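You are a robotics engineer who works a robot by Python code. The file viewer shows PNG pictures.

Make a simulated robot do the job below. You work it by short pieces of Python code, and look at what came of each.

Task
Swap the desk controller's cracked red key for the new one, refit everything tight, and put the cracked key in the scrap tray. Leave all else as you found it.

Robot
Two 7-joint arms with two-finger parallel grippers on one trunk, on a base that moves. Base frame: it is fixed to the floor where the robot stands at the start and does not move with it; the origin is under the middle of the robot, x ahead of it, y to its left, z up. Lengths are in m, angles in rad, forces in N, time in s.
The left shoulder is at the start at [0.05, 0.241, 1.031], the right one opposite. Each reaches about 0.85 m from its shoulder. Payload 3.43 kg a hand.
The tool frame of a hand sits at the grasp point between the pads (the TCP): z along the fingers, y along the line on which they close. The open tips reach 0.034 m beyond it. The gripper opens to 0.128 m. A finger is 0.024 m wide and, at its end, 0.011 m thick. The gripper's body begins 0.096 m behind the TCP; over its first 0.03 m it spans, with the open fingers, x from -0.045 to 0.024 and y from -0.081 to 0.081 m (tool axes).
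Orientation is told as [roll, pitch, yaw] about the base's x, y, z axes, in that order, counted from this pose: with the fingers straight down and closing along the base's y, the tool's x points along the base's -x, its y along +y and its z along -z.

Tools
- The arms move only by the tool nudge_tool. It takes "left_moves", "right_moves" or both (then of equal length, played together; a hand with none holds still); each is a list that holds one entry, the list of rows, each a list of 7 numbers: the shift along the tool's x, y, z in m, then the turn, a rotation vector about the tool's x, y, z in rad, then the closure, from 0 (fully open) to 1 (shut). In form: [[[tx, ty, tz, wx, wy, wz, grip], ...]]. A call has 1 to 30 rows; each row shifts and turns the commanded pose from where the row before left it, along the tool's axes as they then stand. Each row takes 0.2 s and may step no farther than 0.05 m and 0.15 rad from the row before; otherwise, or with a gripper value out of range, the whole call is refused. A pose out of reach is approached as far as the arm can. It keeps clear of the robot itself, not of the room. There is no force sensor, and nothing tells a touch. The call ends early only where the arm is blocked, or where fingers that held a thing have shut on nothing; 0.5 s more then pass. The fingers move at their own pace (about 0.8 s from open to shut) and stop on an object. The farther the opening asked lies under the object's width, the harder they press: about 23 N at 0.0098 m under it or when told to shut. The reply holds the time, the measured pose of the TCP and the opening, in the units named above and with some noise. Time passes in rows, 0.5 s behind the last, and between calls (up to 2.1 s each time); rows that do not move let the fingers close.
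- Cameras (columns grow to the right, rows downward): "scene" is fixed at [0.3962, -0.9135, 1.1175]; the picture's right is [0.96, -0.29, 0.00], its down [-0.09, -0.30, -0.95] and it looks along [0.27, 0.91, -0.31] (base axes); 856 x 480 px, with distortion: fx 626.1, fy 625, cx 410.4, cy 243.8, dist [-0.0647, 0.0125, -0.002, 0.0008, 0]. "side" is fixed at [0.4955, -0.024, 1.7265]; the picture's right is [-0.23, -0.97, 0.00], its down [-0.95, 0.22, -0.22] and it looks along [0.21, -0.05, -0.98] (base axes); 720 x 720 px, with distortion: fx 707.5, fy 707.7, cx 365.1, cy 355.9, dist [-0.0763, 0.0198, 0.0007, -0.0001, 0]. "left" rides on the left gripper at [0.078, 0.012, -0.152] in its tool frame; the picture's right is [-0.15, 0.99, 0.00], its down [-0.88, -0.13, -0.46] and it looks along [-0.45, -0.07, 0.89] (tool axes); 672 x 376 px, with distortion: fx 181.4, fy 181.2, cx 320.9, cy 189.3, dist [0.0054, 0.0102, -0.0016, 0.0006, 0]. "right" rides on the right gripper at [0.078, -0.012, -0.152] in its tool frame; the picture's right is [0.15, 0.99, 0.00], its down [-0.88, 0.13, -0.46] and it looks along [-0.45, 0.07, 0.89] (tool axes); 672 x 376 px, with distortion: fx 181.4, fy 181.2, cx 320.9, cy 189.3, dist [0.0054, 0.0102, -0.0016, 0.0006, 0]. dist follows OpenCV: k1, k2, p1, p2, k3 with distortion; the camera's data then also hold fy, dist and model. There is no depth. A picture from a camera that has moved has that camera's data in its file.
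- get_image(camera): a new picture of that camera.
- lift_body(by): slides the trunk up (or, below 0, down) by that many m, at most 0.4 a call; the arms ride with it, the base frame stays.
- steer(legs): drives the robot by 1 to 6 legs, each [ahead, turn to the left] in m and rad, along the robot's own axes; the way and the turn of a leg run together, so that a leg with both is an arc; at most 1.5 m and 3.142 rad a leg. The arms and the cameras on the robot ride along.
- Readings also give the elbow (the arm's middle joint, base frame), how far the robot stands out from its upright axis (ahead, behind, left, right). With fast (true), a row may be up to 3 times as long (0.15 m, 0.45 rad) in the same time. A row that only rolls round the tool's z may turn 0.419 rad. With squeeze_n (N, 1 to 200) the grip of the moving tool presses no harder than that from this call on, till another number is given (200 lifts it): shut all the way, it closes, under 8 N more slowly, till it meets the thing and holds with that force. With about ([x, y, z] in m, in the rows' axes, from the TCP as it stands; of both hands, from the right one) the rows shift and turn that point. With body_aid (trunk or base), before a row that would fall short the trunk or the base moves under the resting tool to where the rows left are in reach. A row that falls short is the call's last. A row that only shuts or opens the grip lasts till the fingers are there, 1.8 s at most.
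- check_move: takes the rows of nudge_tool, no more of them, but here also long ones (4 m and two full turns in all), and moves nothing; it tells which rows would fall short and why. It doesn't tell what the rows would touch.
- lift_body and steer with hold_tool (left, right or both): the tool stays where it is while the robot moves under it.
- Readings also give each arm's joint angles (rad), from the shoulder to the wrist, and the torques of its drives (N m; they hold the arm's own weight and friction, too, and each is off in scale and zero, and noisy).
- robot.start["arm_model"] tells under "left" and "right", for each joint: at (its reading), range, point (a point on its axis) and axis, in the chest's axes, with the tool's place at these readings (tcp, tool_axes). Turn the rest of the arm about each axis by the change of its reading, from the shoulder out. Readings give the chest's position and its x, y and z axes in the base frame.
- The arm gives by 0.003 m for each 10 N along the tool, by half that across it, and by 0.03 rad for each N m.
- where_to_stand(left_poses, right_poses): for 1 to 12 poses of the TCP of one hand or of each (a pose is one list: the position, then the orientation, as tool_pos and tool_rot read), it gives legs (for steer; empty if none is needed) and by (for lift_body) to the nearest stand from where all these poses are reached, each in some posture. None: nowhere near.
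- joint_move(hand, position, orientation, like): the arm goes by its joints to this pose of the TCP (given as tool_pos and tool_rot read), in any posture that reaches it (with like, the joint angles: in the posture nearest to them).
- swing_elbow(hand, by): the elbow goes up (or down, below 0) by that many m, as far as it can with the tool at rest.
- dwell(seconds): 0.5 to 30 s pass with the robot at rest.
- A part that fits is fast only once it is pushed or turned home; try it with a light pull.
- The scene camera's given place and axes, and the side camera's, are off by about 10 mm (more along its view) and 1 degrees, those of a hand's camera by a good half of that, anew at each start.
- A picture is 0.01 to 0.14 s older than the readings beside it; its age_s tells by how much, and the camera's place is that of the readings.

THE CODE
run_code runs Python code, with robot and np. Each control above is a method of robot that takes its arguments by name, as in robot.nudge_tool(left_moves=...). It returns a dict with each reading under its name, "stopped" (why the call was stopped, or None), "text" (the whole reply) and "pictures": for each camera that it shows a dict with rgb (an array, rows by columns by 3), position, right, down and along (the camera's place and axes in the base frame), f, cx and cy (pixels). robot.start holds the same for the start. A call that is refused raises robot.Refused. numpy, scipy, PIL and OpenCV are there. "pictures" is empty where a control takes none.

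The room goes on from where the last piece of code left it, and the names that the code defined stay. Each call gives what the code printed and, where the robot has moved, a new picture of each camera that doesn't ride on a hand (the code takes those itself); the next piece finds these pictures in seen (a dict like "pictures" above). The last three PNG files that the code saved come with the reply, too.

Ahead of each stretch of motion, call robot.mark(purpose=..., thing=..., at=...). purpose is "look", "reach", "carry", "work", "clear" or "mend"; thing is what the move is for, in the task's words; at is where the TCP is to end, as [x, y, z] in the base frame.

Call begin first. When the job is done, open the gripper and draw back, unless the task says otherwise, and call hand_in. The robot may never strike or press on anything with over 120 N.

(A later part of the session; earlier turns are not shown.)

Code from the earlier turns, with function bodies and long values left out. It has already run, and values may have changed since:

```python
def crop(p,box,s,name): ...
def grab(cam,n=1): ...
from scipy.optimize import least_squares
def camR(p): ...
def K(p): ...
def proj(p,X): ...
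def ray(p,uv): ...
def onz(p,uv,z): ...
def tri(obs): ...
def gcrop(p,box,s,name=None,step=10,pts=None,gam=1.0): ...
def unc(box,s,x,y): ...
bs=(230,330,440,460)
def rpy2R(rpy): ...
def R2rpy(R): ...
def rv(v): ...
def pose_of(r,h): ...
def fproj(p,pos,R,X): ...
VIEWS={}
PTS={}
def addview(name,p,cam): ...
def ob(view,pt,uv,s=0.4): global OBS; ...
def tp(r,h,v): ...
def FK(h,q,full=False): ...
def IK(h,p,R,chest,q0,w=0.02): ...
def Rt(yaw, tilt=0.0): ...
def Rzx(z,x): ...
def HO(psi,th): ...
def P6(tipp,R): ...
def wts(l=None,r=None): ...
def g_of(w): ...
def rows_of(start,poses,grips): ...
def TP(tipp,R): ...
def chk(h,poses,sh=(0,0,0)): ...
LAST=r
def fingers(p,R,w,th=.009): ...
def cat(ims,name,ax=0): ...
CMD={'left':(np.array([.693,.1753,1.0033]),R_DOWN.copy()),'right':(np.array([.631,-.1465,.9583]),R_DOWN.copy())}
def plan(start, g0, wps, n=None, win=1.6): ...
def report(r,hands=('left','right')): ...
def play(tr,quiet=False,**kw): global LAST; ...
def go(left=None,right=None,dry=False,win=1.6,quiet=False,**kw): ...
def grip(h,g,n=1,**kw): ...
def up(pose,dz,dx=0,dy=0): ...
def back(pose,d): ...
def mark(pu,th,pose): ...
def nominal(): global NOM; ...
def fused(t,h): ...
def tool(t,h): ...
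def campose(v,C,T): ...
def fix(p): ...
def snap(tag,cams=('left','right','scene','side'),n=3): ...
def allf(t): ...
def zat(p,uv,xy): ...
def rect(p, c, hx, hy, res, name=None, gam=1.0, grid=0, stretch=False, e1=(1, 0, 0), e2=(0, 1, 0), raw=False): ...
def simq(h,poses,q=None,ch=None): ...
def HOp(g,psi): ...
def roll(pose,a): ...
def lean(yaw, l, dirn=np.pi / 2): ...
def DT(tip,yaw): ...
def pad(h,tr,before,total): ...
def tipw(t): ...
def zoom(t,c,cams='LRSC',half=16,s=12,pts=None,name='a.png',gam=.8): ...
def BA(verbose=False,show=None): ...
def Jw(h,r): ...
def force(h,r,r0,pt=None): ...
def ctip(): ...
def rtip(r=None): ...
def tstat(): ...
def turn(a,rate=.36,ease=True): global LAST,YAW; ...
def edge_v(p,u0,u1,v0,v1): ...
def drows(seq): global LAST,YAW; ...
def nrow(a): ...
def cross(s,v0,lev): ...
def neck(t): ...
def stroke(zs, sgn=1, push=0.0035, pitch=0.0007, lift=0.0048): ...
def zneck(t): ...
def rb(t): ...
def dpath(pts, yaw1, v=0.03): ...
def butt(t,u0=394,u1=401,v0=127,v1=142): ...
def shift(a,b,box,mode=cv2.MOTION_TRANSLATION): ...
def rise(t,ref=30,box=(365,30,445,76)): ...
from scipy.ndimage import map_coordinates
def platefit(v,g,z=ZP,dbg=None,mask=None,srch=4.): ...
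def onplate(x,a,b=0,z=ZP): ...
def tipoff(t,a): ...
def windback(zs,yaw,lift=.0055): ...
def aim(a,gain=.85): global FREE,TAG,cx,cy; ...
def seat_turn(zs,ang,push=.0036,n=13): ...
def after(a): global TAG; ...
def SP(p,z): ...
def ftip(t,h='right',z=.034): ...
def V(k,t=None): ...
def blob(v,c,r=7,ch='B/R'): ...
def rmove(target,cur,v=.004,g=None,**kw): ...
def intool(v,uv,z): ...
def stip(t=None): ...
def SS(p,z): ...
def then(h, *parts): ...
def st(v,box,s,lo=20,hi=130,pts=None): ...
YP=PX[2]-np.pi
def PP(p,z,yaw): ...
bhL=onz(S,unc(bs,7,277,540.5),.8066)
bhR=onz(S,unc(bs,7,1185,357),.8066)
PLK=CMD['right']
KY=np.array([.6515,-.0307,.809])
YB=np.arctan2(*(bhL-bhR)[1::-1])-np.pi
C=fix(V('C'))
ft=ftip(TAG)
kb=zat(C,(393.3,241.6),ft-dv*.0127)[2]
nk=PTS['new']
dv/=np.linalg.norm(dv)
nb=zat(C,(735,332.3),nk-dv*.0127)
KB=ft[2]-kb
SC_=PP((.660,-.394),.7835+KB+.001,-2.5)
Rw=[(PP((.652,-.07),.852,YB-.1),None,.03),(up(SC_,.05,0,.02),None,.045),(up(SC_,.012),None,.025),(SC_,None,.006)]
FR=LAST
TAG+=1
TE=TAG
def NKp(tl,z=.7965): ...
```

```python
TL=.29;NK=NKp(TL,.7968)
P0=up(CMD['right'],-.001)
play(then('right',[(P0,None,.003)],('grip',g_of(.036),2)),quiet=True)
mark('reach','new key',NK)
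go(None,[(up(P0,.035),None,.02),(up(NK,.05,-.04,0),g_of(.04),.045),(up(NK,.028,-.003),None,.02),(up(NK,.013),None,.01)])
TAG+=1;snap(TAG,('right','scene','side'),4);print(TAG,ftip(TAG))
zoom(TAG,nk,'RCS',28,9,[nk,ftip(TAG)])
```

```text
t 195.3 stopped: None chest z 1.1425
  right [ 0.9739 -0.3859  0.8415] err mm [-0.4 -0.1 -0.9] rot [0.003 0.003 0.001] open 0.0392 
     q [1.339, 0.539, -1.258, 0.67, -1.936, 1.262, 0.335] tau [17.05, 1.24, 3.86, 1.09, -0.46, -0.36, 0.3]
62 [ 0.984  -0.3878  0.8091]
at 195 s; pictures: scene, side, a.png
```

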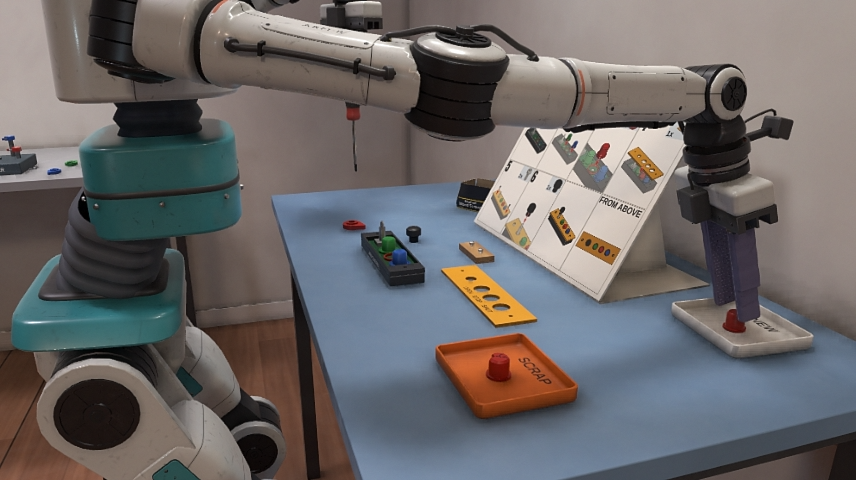

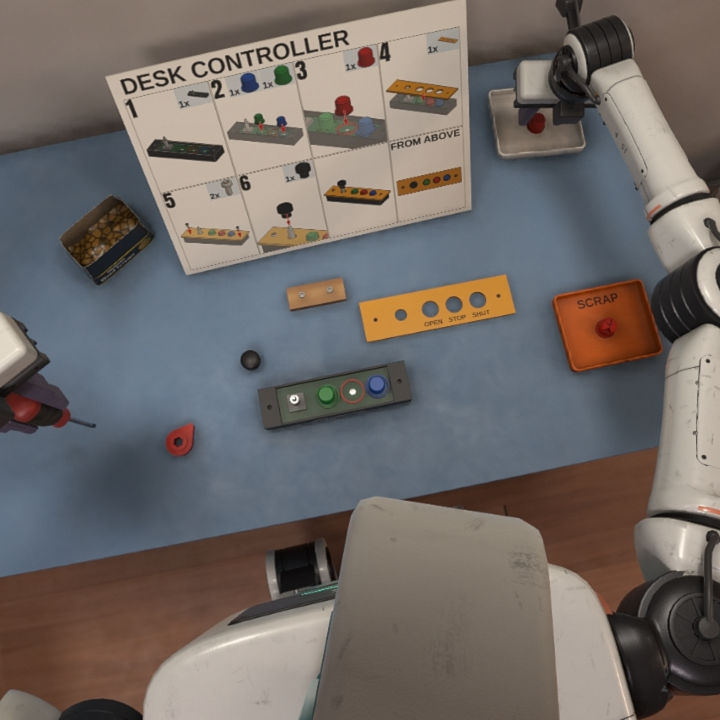

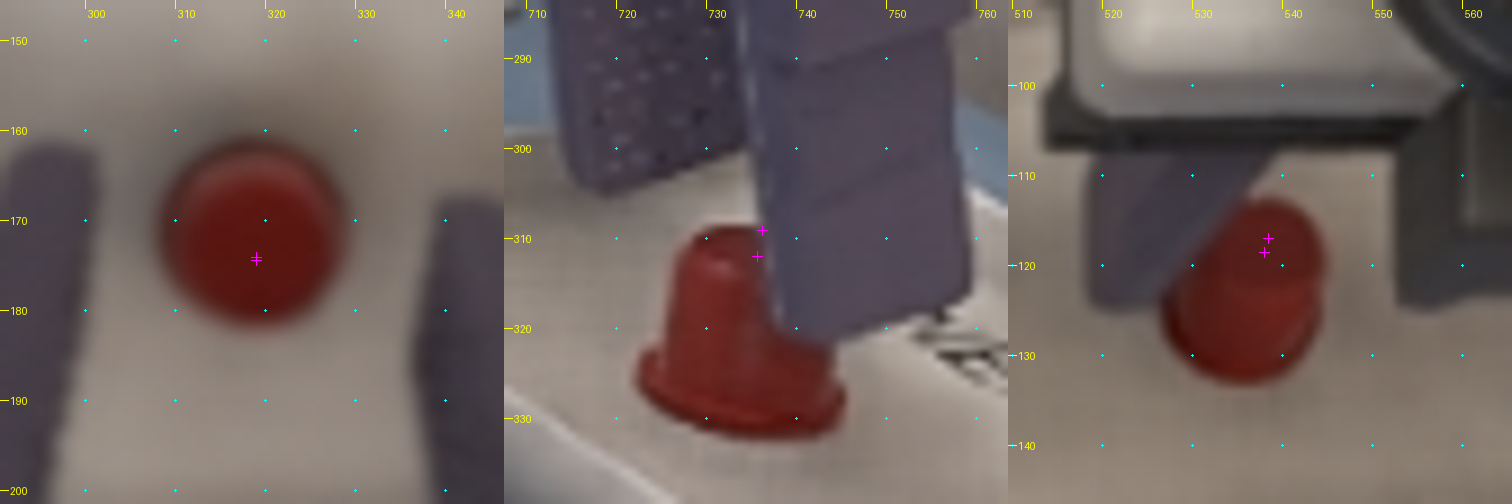

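```python
go(None,[(up(CMD['right'],-.0122,.0024,-.0004),g_of(.034),.005)],win=1,quiet=True)
grip('right',1.,squeeze_n=12)
TAG+=1;snap(TAG,('right','scene'),4);print(TAG,ftip(TAG));TN=TAG
assert .018<LAST['right_opening']<.024
pr,Rr=tool(TN,'right');a=V('R')['rgb'].astype(float)
im1=zoom(TAG,nk,'RC',28,11,None,None)
KT=Rr.T@(nk+[.001,0,.0006]-pr);KT[1]=0;KD=Rr.T@np.array([0,0,-1.]);print(KT,KD)
RING=onz(fix(V('S',TE)),unc(bs,7,857.5,429),.8005);print(RING)
TLK=np.arctan2(-KD[0],KD[2]);RK=Rt(YB,TLK)
def KPose(p,ztop): return (np.array([p[0],p[1],ztop])-RK@KT,RK)
mark('carry','new key',KPose(RING,.8203))
Rw=[(up(CMD['right'],.04,-.008),None,.015),(TP((.82,-.31,.865),Rt(-2.65,TL)),None,.04),(KPose(RING+[.01,-.02,0],.868),None,.04),(KPose(RING+[-.0005,0,0],.855),None,.015),(KPose(RING+[-.0005,0,0],.83),None,.008)]
go(None,Rw,dry=True);go(None,Rw)
TAG+=1;snap(TAG,n=6);print(TAG,ftip(TAG))
def ktop(t=None):
    p,R=tool(TAG if t is None else t,'right');return p+R@KT
print(ktop())
cat([im1,zoom(TAG,RING+[0,0,.015],'RC',28,11,[RING,ktop(),ktop()-[0,0,.0227]],None)],'a.png',1)
zoom(TAG,RING+[0,0,.015],'SL',28,11,[RING,ktop(),ktop()-[0,0,.0227]],'b.png')
```

```text
t 198.0 stopped: None chest z 1.1425
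  right [ 0.9761 -0.3848  0.8297] err mm [-0.6  1.4 -0.5] rot [0.003 0.003 0.001] open 0.0206 
     q [1.328, 0.511, -1.258, 0.616, -1.934, 1.232, 0.312] tau [17.39, 0.6, 3.71, 0.59, -0.37, -0.27, 0.26]
63 [ 0.9859 -0.3876  0.7971]
[0.0016 0.     0.0254] [-0.2818  0.0014  0.9595]
[ 0.6517 -0.0316  0.8005]
23 rows: every row is in reach
t 203.1 stopped: None chest z 1.1416
  right [ 0.6523 -0.0388  0.8543] err mm [1.4 1.4 0.4] rot [0.    0.001 0.004] open 0.0206 
     q [1.225, 0.602, -1.407, 2.079, -1.806, 1.391, -0.108] tau [11.66, -0.01, 6.22, 0.84, -0.13, -0.34, 0.21]
64 [ 0.6518 -0.0304  0.8218]
[ 0.6518 -0.0314  0.8305]
at 203 s; pictures: scene, side, a.png, b.png
```

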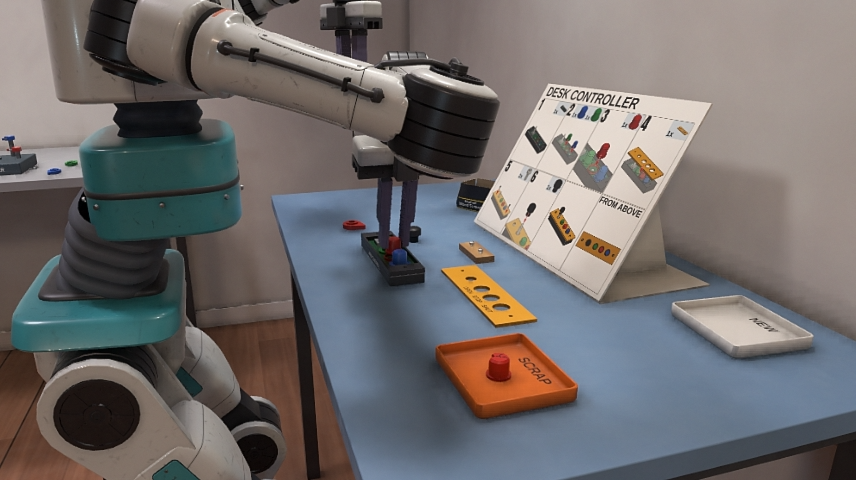

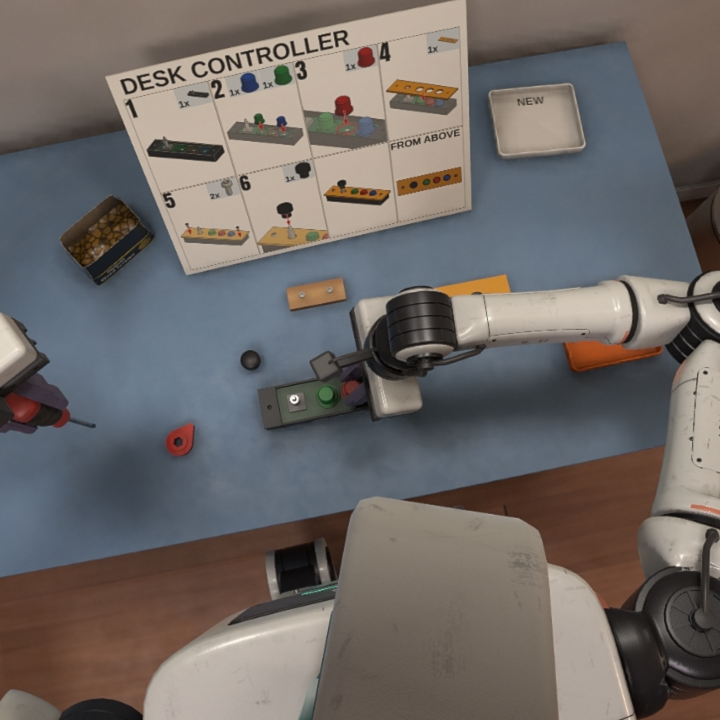

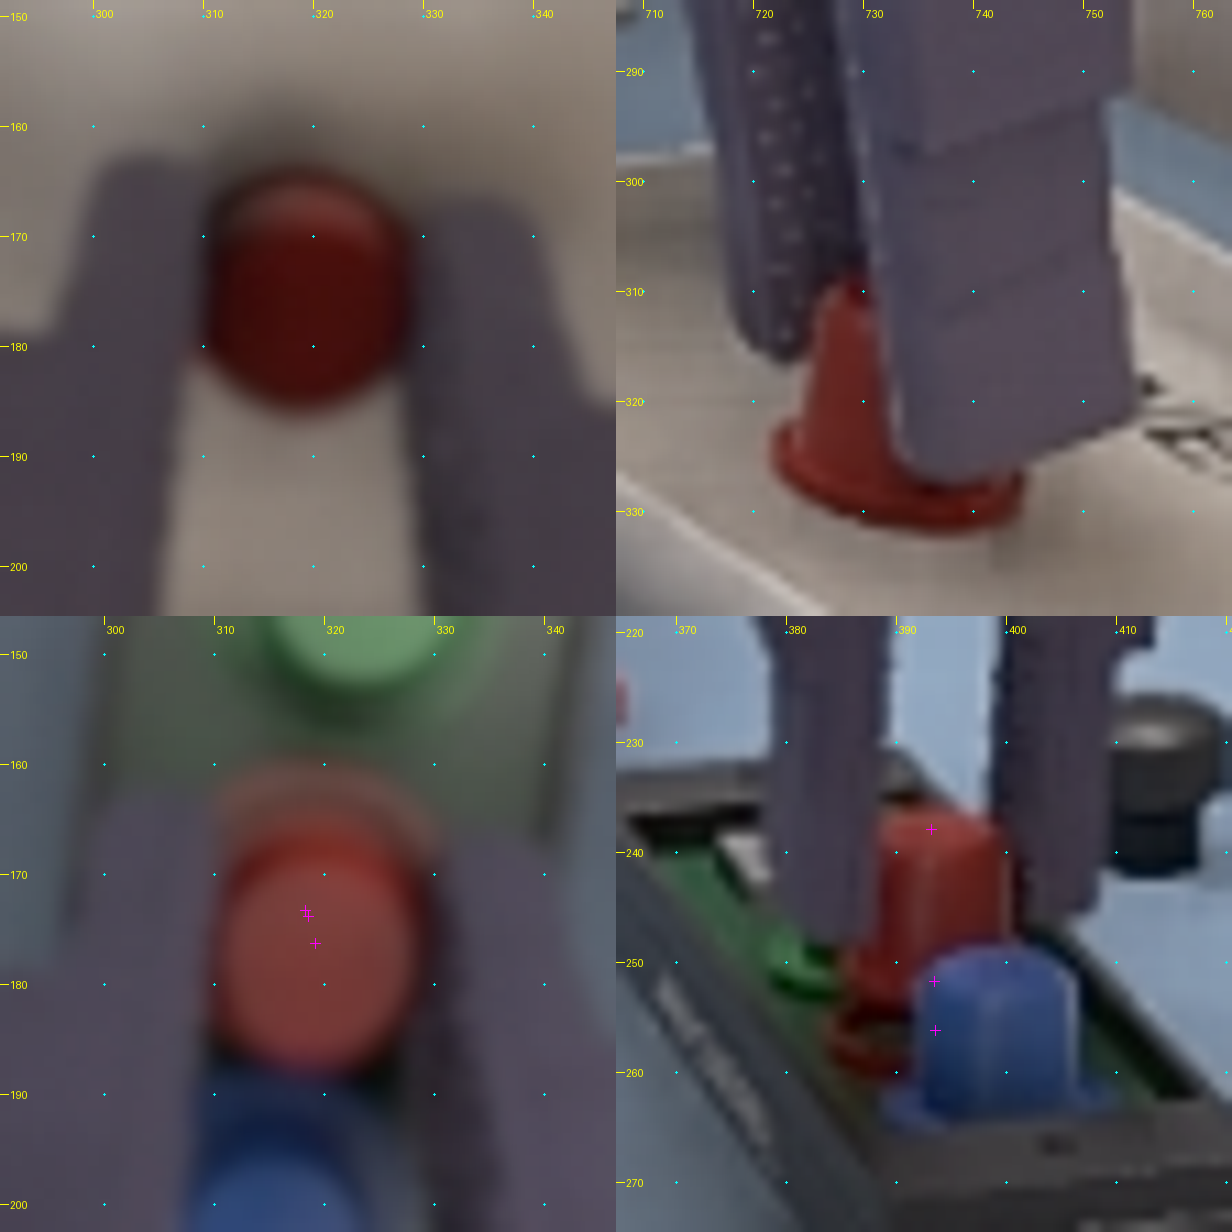

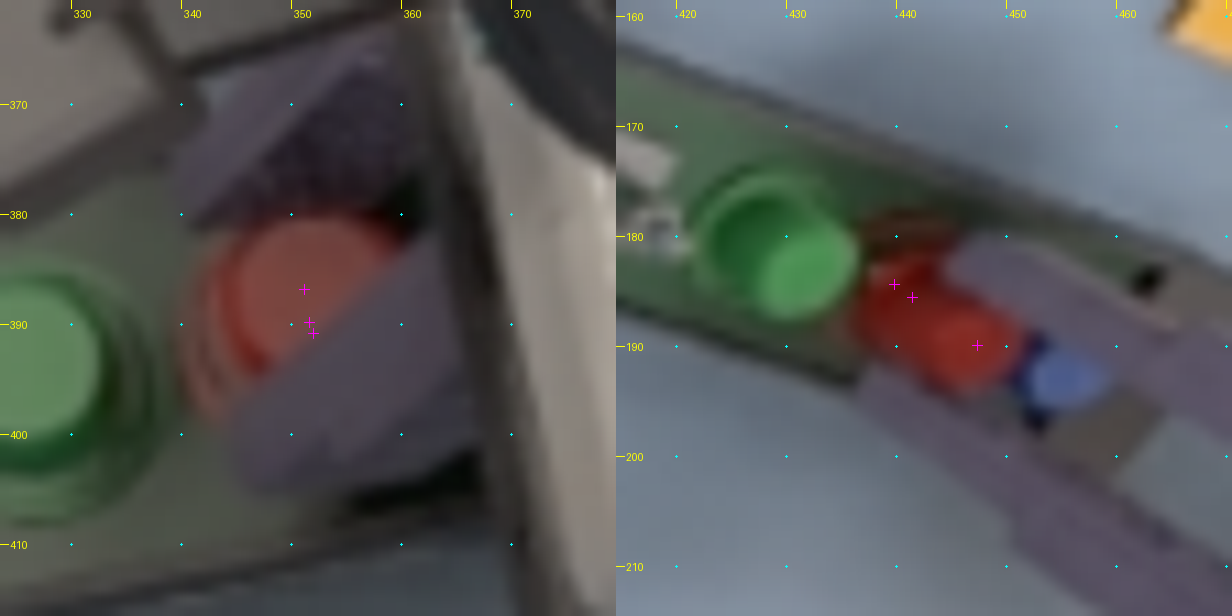

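```python
def circ(c,r,n=24): return np.array(c)+r*np.c_[np.cos(np.arange(n)*2*np.pi/n),np.sin(np.arange(n)*2*np.pi/n),np.zeros(n)]
def fitcirc(v,c,r,sigf,angs=None,srch=.0016,fixr=False,sign=-1):
    # edge of a horizontal circle: strongest outward fall (sign -1) of the signal
    f=fix(v);R=camR(f);s=sigf(v['rgb'].astype(float));c=np.array(c,float)
    angs=np.radians(np.arange(0,360,7.5)) if angs is None else np.radians(angs)
    for it in range(3):
        rr=r+np.linspace(-srch,srch,41);E=[]
        for a in angs:
            d=np.array([np.cos(a),np.sin(a),0]);u=fproj(f,f['position'],R,c+rr[:,None]*d)
            g=sign*np.gradient(map_coordinates(s,[u[:,1],u[:,0]],order=3));w=np.clip(g-.6*g.max(),0,None)
            if g.max()>0: E.append((c+d*(w@rr/w.sum()))[:2])
        E=np.array(E);x=least_squares(lambda x:np.r_[np.linalg.norm(E-x[:2],axis=1)-x[2],(x[2]-r)*(50 if fixr else .05)],np.r_[c[:2],r],x_scale=1e-3,loss='soft_l1',f_scale=.0002).x
        c[:2]=x[:2];r=x[2]
    return c,round(r,5)
RG=lambda a:a[...,0]-a[...,1]
print('ring outer',fitcirc(V('S',TE),RING,.0163,RG),'inner',fitcirc(V('S',TE),RING,.0135,RG,sign=1))
print('flange',fitcirc(R62,[nk[0]+.001,nk[1],.786],.0127,lambda a:-a[...,1],np.r_[-110:80:8]))
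kt=ktop();print(kt)
print('R ring',fitcirc(V('R'),RING,.0163,RG,np.r_[50:131:5],fixr=True),'R flange',fitcirc(V('R'),kt-[0,.001,.02],.0125,RG,np.r_[50:131:5],fixr=True),'R top',fitcirc(V('R'),kt-[0,.001,.002],.0102,RG,np.r_[200:341:7],fixr=True))
pts=np.vstack([circ(RING,.0163),circ(kt-[0,0,.02],.0125),circ(kt-[0,0,.002],.0102)])
zoom(TAG,RING+[0,0,.012],'RS',18,21,pts,'a.png',.6)
```

```text
ring outer (array([ 0.6516, -0.0315,  0.8005]), np.float64(0.01701)) inner (array([ 0.6516, -0.0315,  0.8005]), np.float64(0.01306))
flange (array([ 0.9848, -0.3883,  0.786 ]), np.float64(0.01315))
[ 0.6518 -0.0314  0.8305]
R ring (array([ 0.6522, -0.031 ,  0.8005]), np.float64(0.0163)) R flange (array([ 0.652 , -0.0332,  0.8105]), np.float64(0.0125)) R top (array([ 0.6515, -0.034 ,  0.8285]), np.float64(0.0102))
at 203 s; pictures: a.png
```

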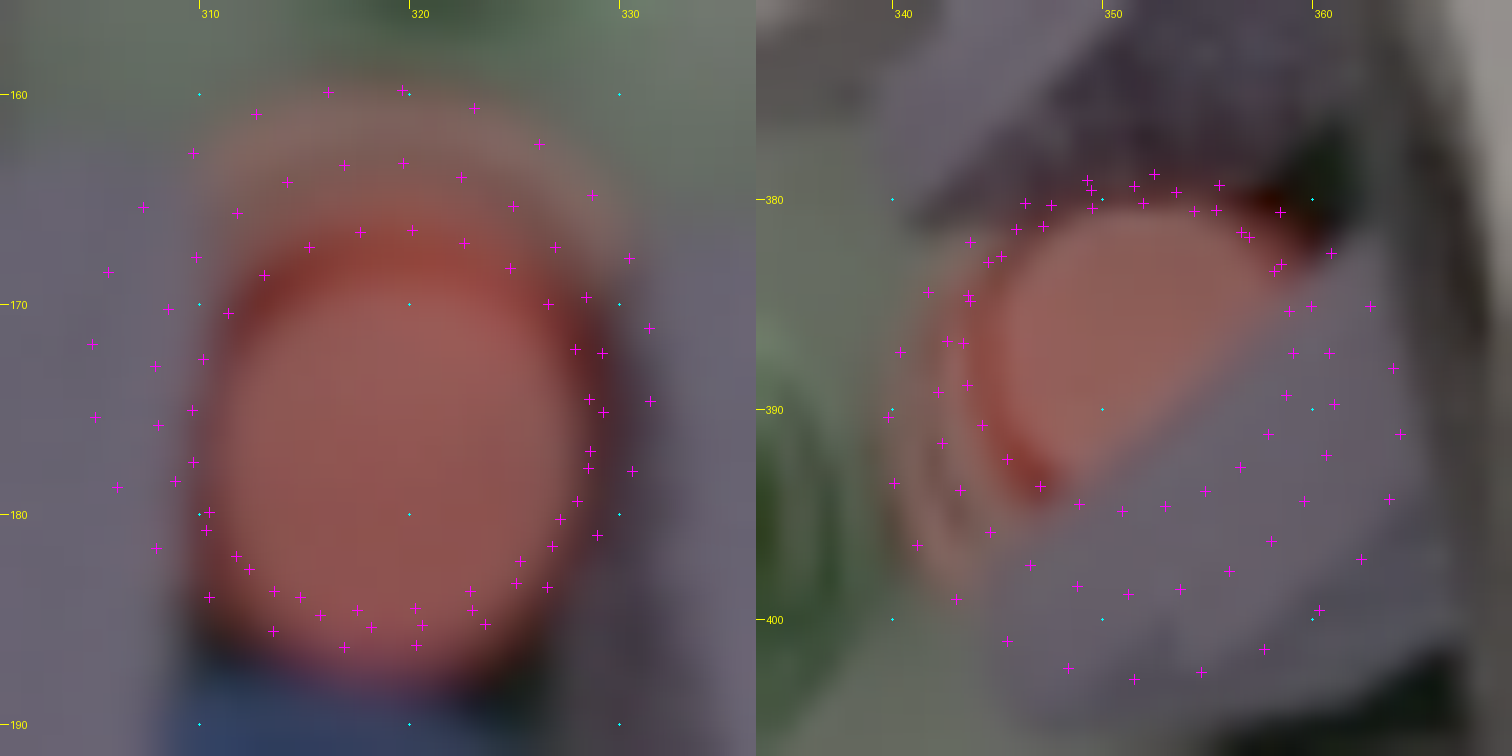

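```python
FR=LAST
P1=up(CMD['right'],-.004,.0002,.0008)
go(None,[(P1,None,.003),(up(P1,-.0064),None,.0025)],win=1)
TAG+=1;snap(TAG,('right','scene','side'),5);print(TAG,ktop(),force('right',LAST,FR,[0,0,.04]))
cat([zoom(TAG,RING+[0,0,.012],'RSC',20,13,None,None,.7),zoom(59,RING+[0,0,.012],'RC',20,13,None,None,.7)],'a.png',1)
```

```text
t 204.4 stopped: None chest z 1.1416
  right [ 0.6522 -0.0383  0.8437] err mm [1.1 1.1 0.2] rot [ 0.002 -0.     0.003] open 0.0206 
     q [1.206, 0.599, -1.421, 2.068, -1.829, 1.374, -0.115] tau [11.18, 0.08, 5.76, 0.59, -0.24, -0.35, 0.22]
65 [ 0.6519 -0.0304  0.8197] [-0.4072 -0.5259  1.8936]
at 204 s; pictures: scene, side, a.png
```

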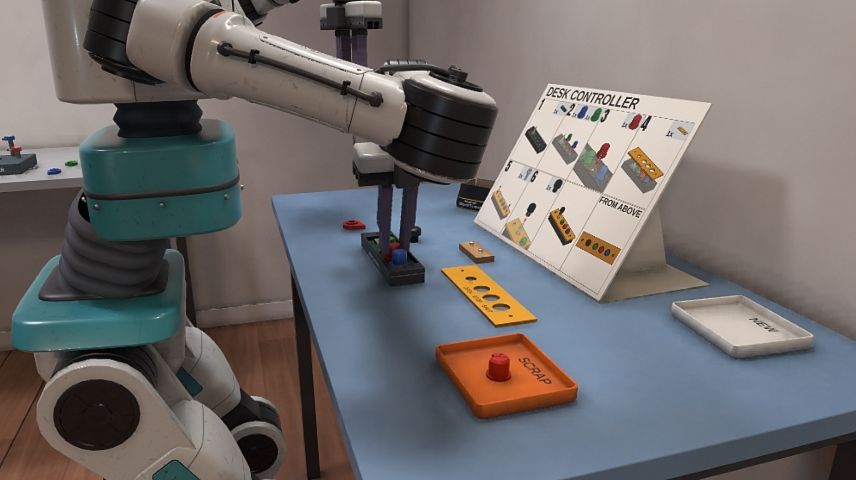

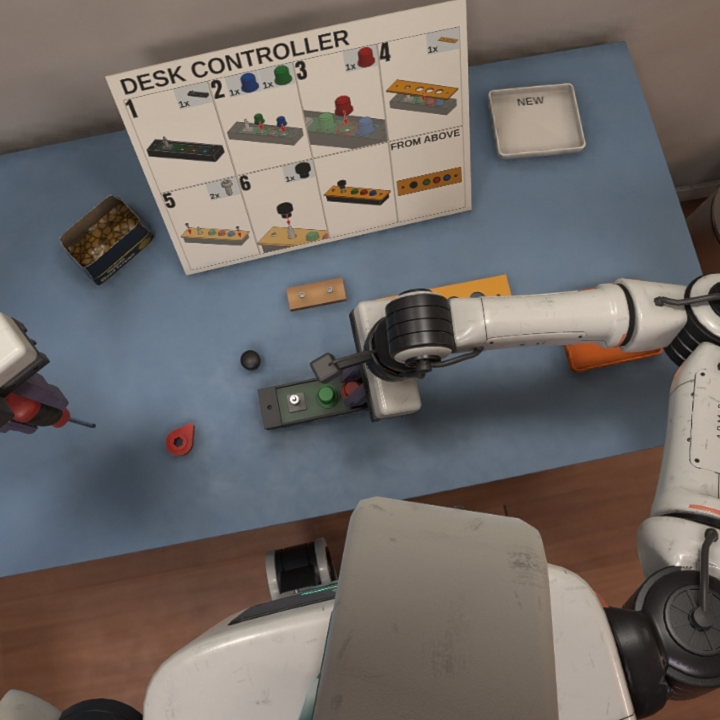

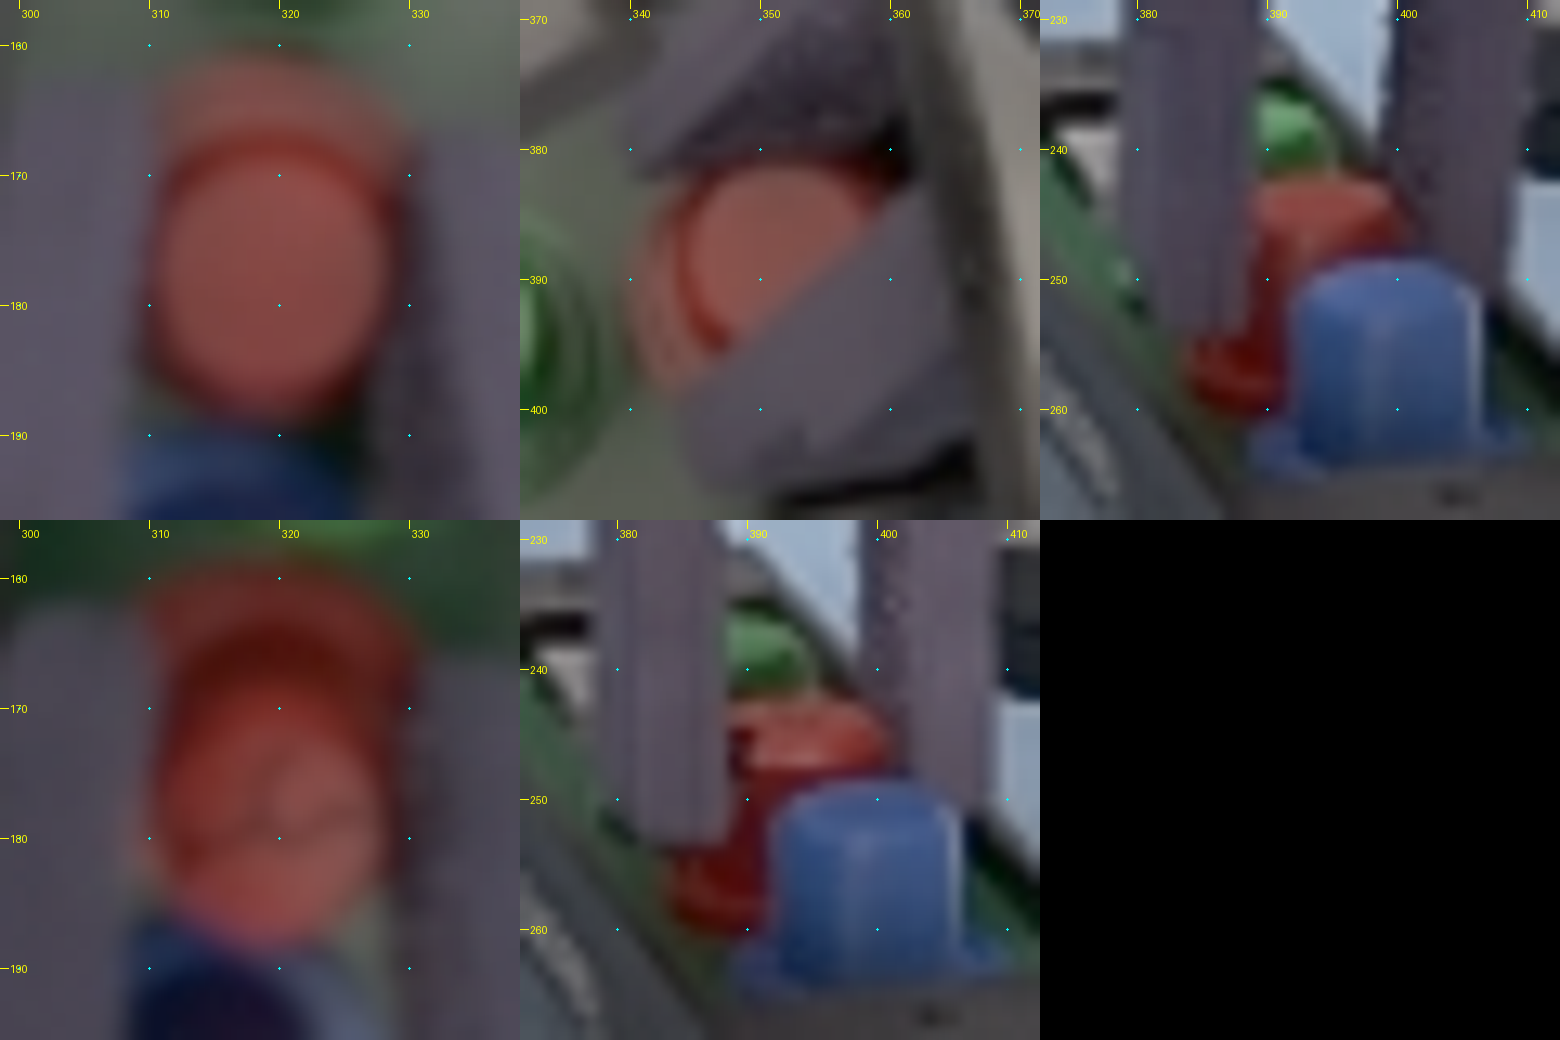

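```python
TAG+=1;snap(TAG,('scene','side','right','left'),3)
import cv2
from PIL import Image
Image.fromarray(V('S',TAG)['rgb'].astype(np.uint8)).save('a_side.png')
Image.fromarray(V('C',TAG)['rgb'].astype(np.uint8)).save('a_scene.png')
Image.fromarray(cv2.resize(V('R',TAG)['rgb'].astype(np.uint8),None,fx=2,fy=2,interpolation=cv2.INTER_CUBIC)).save('a_right.png')
```

```text
at 204 s; pictures: a_side.png, a_scene.png, a_right.png
```

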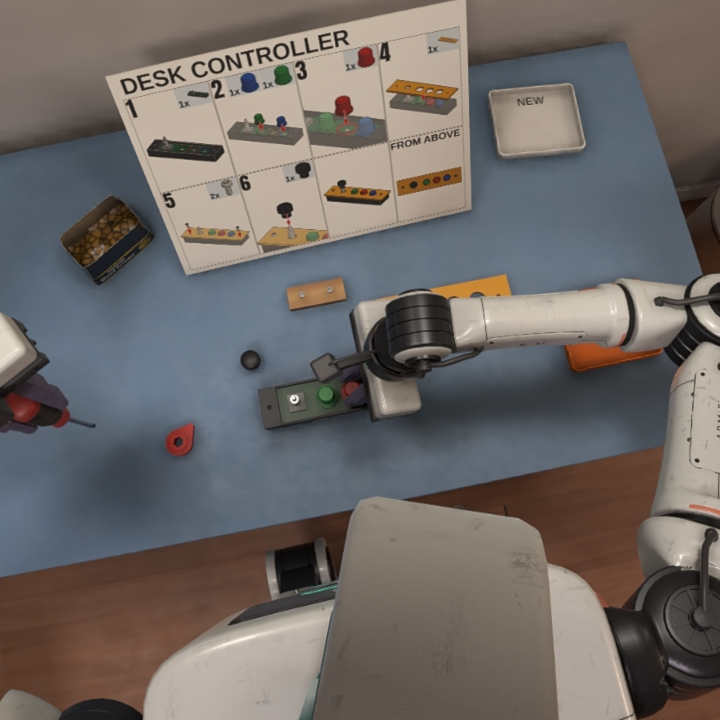

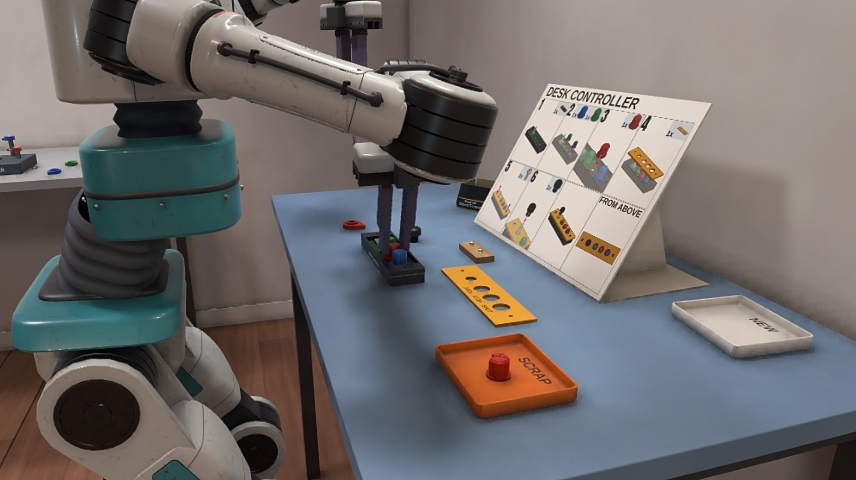

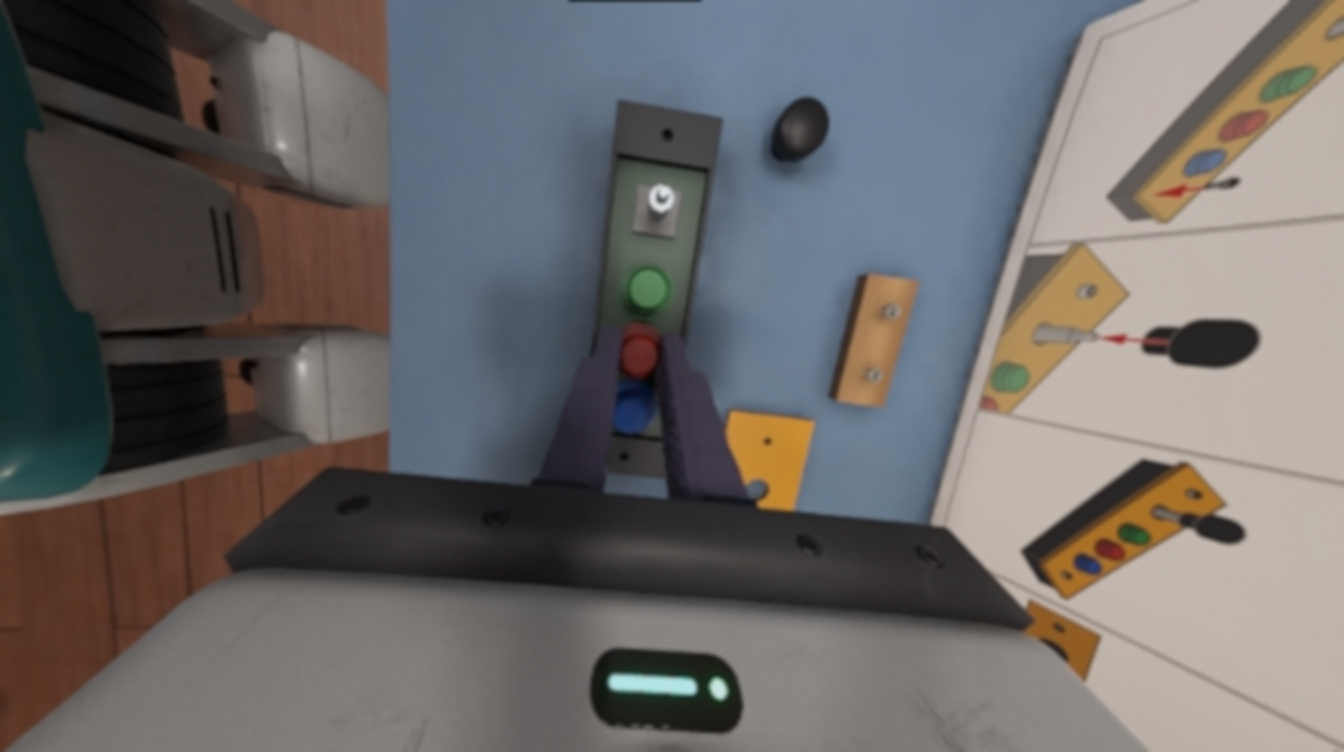

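```python
K0=CMD['right']
mark('clear','new red key',up(K0,.03))
play(then('right',('grip',g_of(.029),1)),quiet=True,squeeze_n=16)
print(LAST['right_opening'])
HV=up(PLK,.012)
mark('reach','top plate',PLK)
go(None,[(up(K0,.015),None,.008),(up(K0,.035,0,-.005),g_of(.04),.018),(up(PLK,.045,-.02,.03),g_of(.072),.035),(HV,None,.018)])
TAG+=1;snap(TAG,('scene','side','right'),3)
zoom(TAG,(0.6517,-0.0316,0.815),'RSC',45,5,[(0.6517,-0.0316,0.8203),(0.6524,0.0031,0.8203),(0.6504,-0.0644,0.8203)],'a.png')
for k in 'RS':
    try: print(k,platefit(V(k),np.array([.742,-.174,YP+np.pi]),z=.785,dbg='b%s.png'%k))
    except Exception as e: print(k,e)
print(ftip(TAG))
```

```text
0.029
t 207.9 stopped: None chest z 1.1416
  right [ 0.7425 -0.1749  0.8282] err mm [0.5 0.1 1.4] rot [ 0.002 -0.001  0.002] open 0.0717 
     q [1.295, 0.707, -1.461, 1.775, -1.787, 1.541, -0.482] tau [13.41, 0.54, 6.49, 0.52, -0.29, 0.08, 0.3]
R (array([ 0.7422, -0.1735,  1.5374, -0.1244]), 184, 0.058149565724819816)
S (array([ 0.7425, -0.1733,  1.54  , -0.0417]), 134, 0.06625520319967504)
[ 0.7424 -0.1751  0.7937]
at 208 s; pictures: scene, side, a.png, bR.png, bS.png
```

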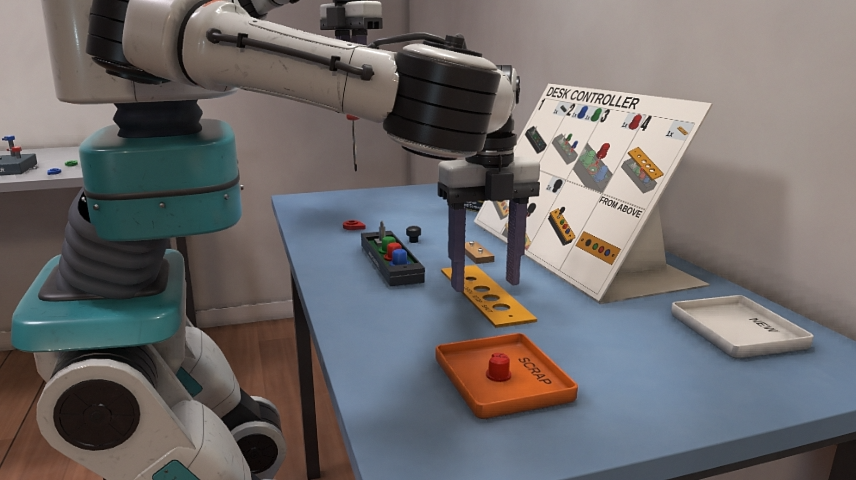

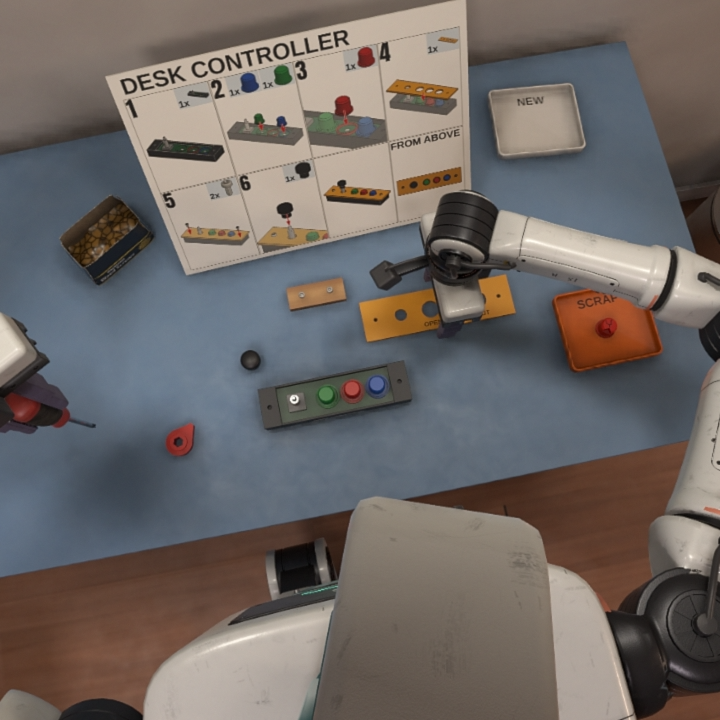

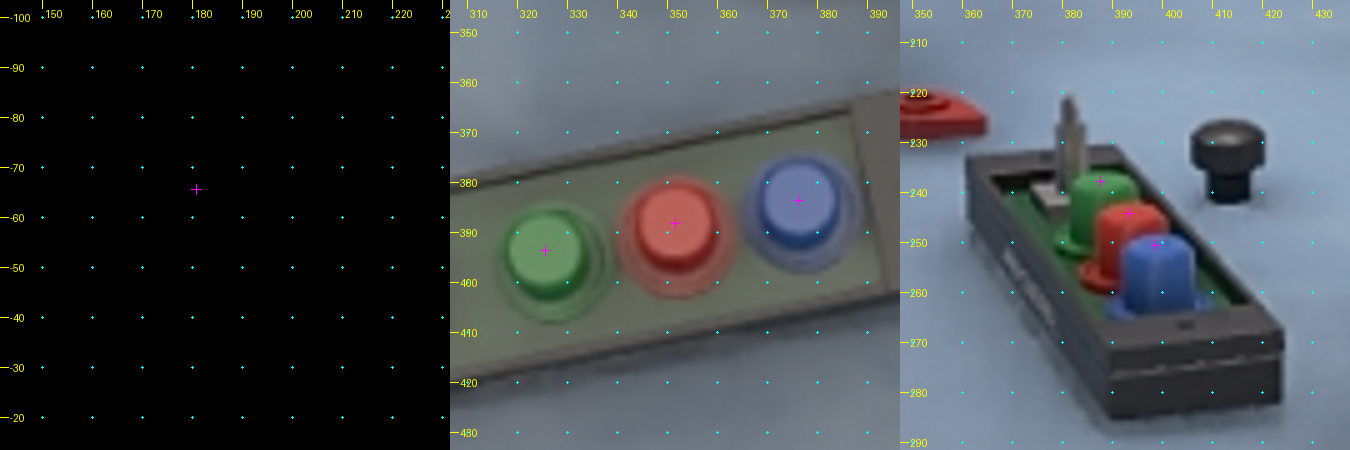

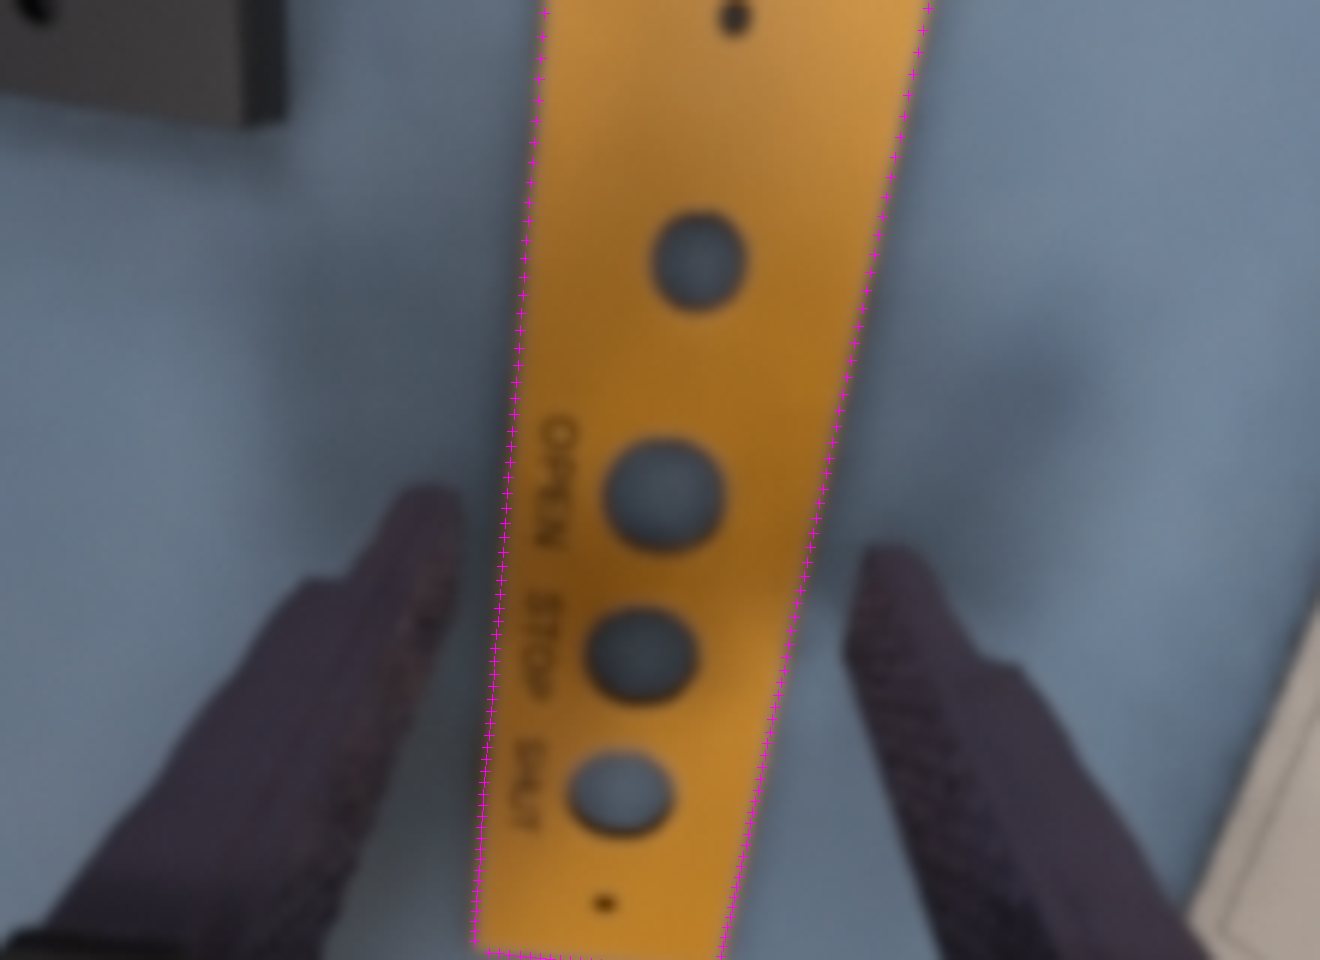

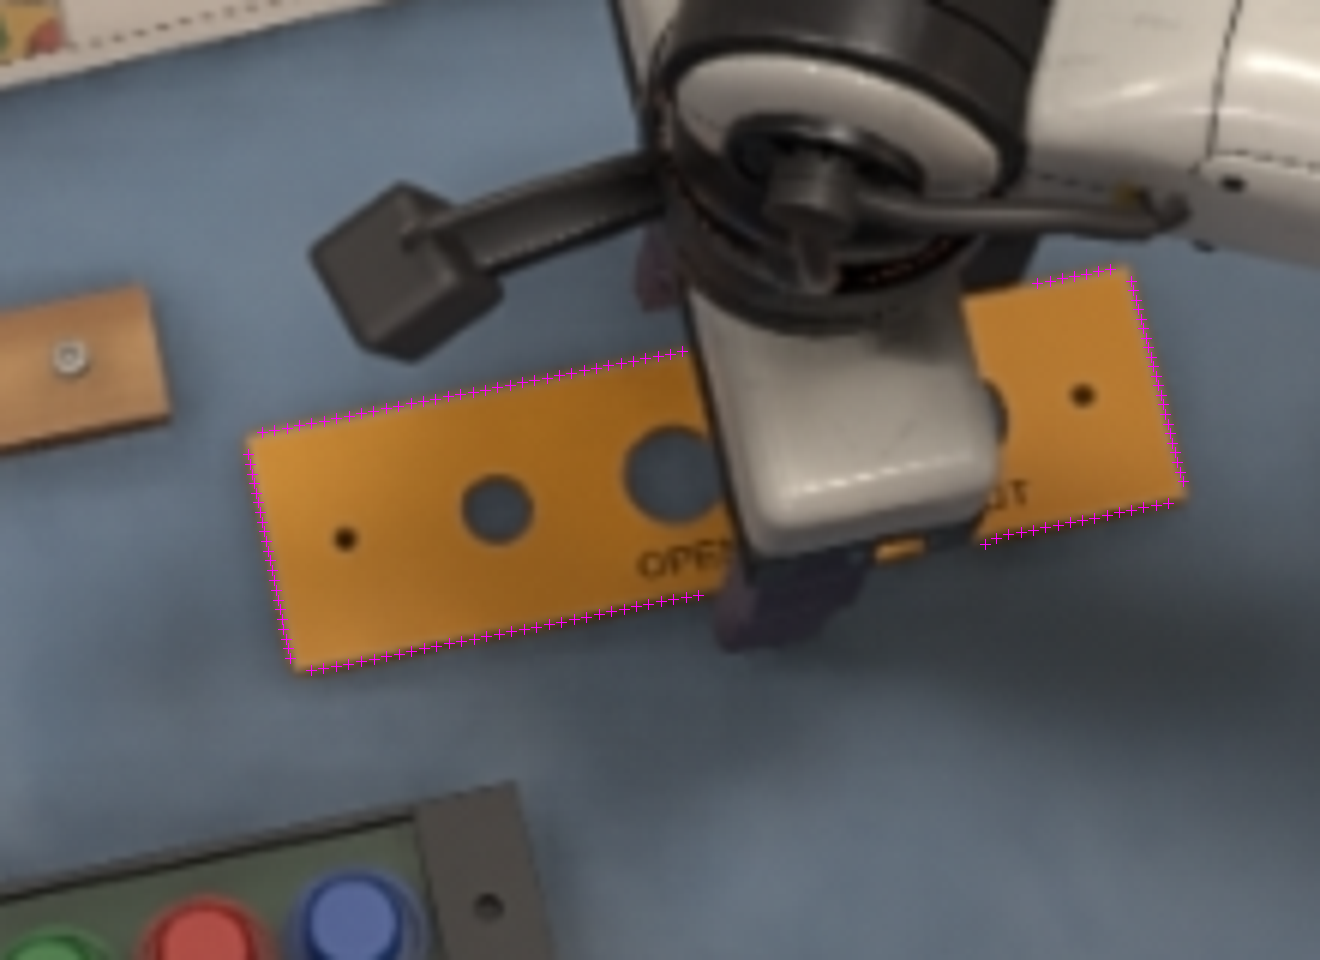

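```python
print([k for k in VIEWS if k[1:].isdigit() and int(k[1:])>=50])
for t in range(55,TAG):
    if 'S%d'%t in VIEWS:
        try: print(t,shift(V('S',t),V('S'),(252,378,312,436)).round(2),shift(V('S',t),V('S'),(388,355,418,408)).round(2))
        except Exception as e: print(t,'x')
for h in (bhL,bhR): print(blob(V('S'),h,6,'dark'))
ims=[gcrop(V('C',t),(370,225,425,275),10,None,10,gam=.8) for t in (56,TAG)]
cat(ims,'a.png')
x,_,_=platefit(V('R'),np.array([.742,-.174,YP+np.pi]),z=.785)
sg=lambda a:a[...,0]-a[...,2]
for a,r in ((.052,.0085),(.009,.012),(-.024,.012),(-.058,.012)):
    c,rr=fitcirc(V('R'),onplate(x,a,0,.785),r,sg,sign=1);d=c[:2]-x[:2]
    print(a,(d@[np.cos(x[2]),np.sin(x[2])]).round(4),(d@[-np.sin(x[2]),np.cos(x[2])]).round(4),rr)
for nm,c,sgn in (('g',(0.6524,0.0031,.8203),lambda a:a[...,1]),('r',(0.6517,-0.0316,.8203),lambda a:a[...,0]),('b',(0.6504,-0.0644,.8203),lambda a:a[...,2])):
    print(nm,fitcirc(V('S'),c,.009,sgn))
```

```text
['R50', 'C50', 'L51', 'R51', 'C51', 'S51', 'R52', 'L53', 'R53', 'C53', 'S53', 'L54', 'R54', 'C54', 'S54', 'L55', 'R55', 'C55', 'S55', 'R56', 'C56', 'C57', 'L58', 'R58', 'C58', 'S58', 'R59', 'C59', 'R60', 'C60', 'L61', 'R61', 'C61', 'S61', 'R62', 'C62', 'S62', 'R63', 'C63', 'L64', 'R64', 'C64', 'S64', 'R65', 'C65', 'S65', 'C66', 'S66', 'R66', 'L66', 'C67', 'S67', 'R67']
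55 [ 0. -0.] [0.12 0.01]
58 [0.  0.1] [-0.07 -1.05]
61 [-0.03 -0.06] [-0.66 -0.15]
62 [-0.02  0.  ] [-0.37  0.  ]
64 x
65 x
66 x
(array([0.655 , 0.0806, 0.8066]), array([268.8049, 406.5871]))
(array([ 0.6501, -0.0958,  0.8066]), array([399.1242, 380.3201]))
0.052 0.0522 0.0 0.00795
0.009 0.0107 0.0 0.0114
-0.024 -0.023 -0.0001 0.01126
-0.058 -0.0568 -0.0001 0.01133
g (array([0.6525, 0.0032, 0.8203]), np.float64(0.0091))
r (array([ 0.6518, -0.0316,  0.8203]), np.float64(0.00906))
b (array([ 0.6506, -0.0647,  0.8203]), np.float64(0.0091))
at 208 s; pictures: a.png
```

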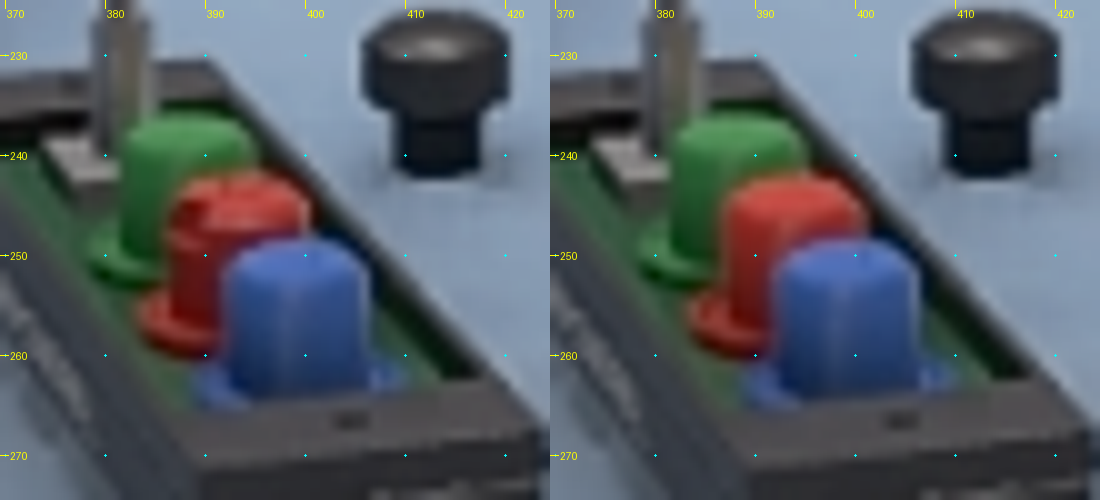

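```python
PK2=up(PLK,0,0,.0014)
mark('reach','top plate',PK2)
R0=LAST
go(None,[(PK2,g_of(.068),.005)],win=1)
print('F',force('right',LAST,R0,(0,0,.034)).round(1))
TAG+=1;snap(TAG,('right',),2);print(ftip(TAG))
if ftip(TAG)[2]<.7825:
    grip('right',1,squeeze_n=16)
    TAG+=1;snap(TAG,('right','scene','side'),3);print(TAG,ftip(TAG))
    for k in 'RS': print(k,platefit(V(k),np.array([.742,-.174,YP+np.pi]),z=.785))
    zoom(TAG,(.742,-.174,.785),'RC',60,5,None,'a.png')
```

```text
t 209.1 stopped: None chest z 1.1416
  right [ 0.7424 -0.1727  0.8151] err mm [0.4 0.9 0.3] rot [0.002 0.001 0.   ] open 0.0686 
     q [1.274, 0.698, -1.473, 1.761, -1.81, 1.52, -0.482] tau [12.65, 0.72, 6.07, 0.59, -0.35, -0.08, 0.28]
F [-0.4 -0.4  1.9]
[ 0.7427 -0.1731  0.7811]
t 210.5 stopped: None chest z 1.1416
  right [ 0.7424 -0.1718  0.8157] err mm [0.4 1.8 0.9] rot [0.002 0.001 0.   ] open 0.0575 
     q [1.276, 0.698, -1.473, 1.761, -1.808, 1.522, -0.482] tau [13.16, 0.13, 6.14, 0.39, -0.25, -0.02, 0.24]
69 [ 0.7422 -0.1731  0.7815]
R (array([ 0.7423, -0.1735,  1.5371, -0.1084]), 129, 0.03766074238361192)
S (array([ 0.7427, -0.1733,  1.5398, -0.0396]), 126, 0.06503787337534067)
at 211 s; pictures: scene, side, a.png
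```

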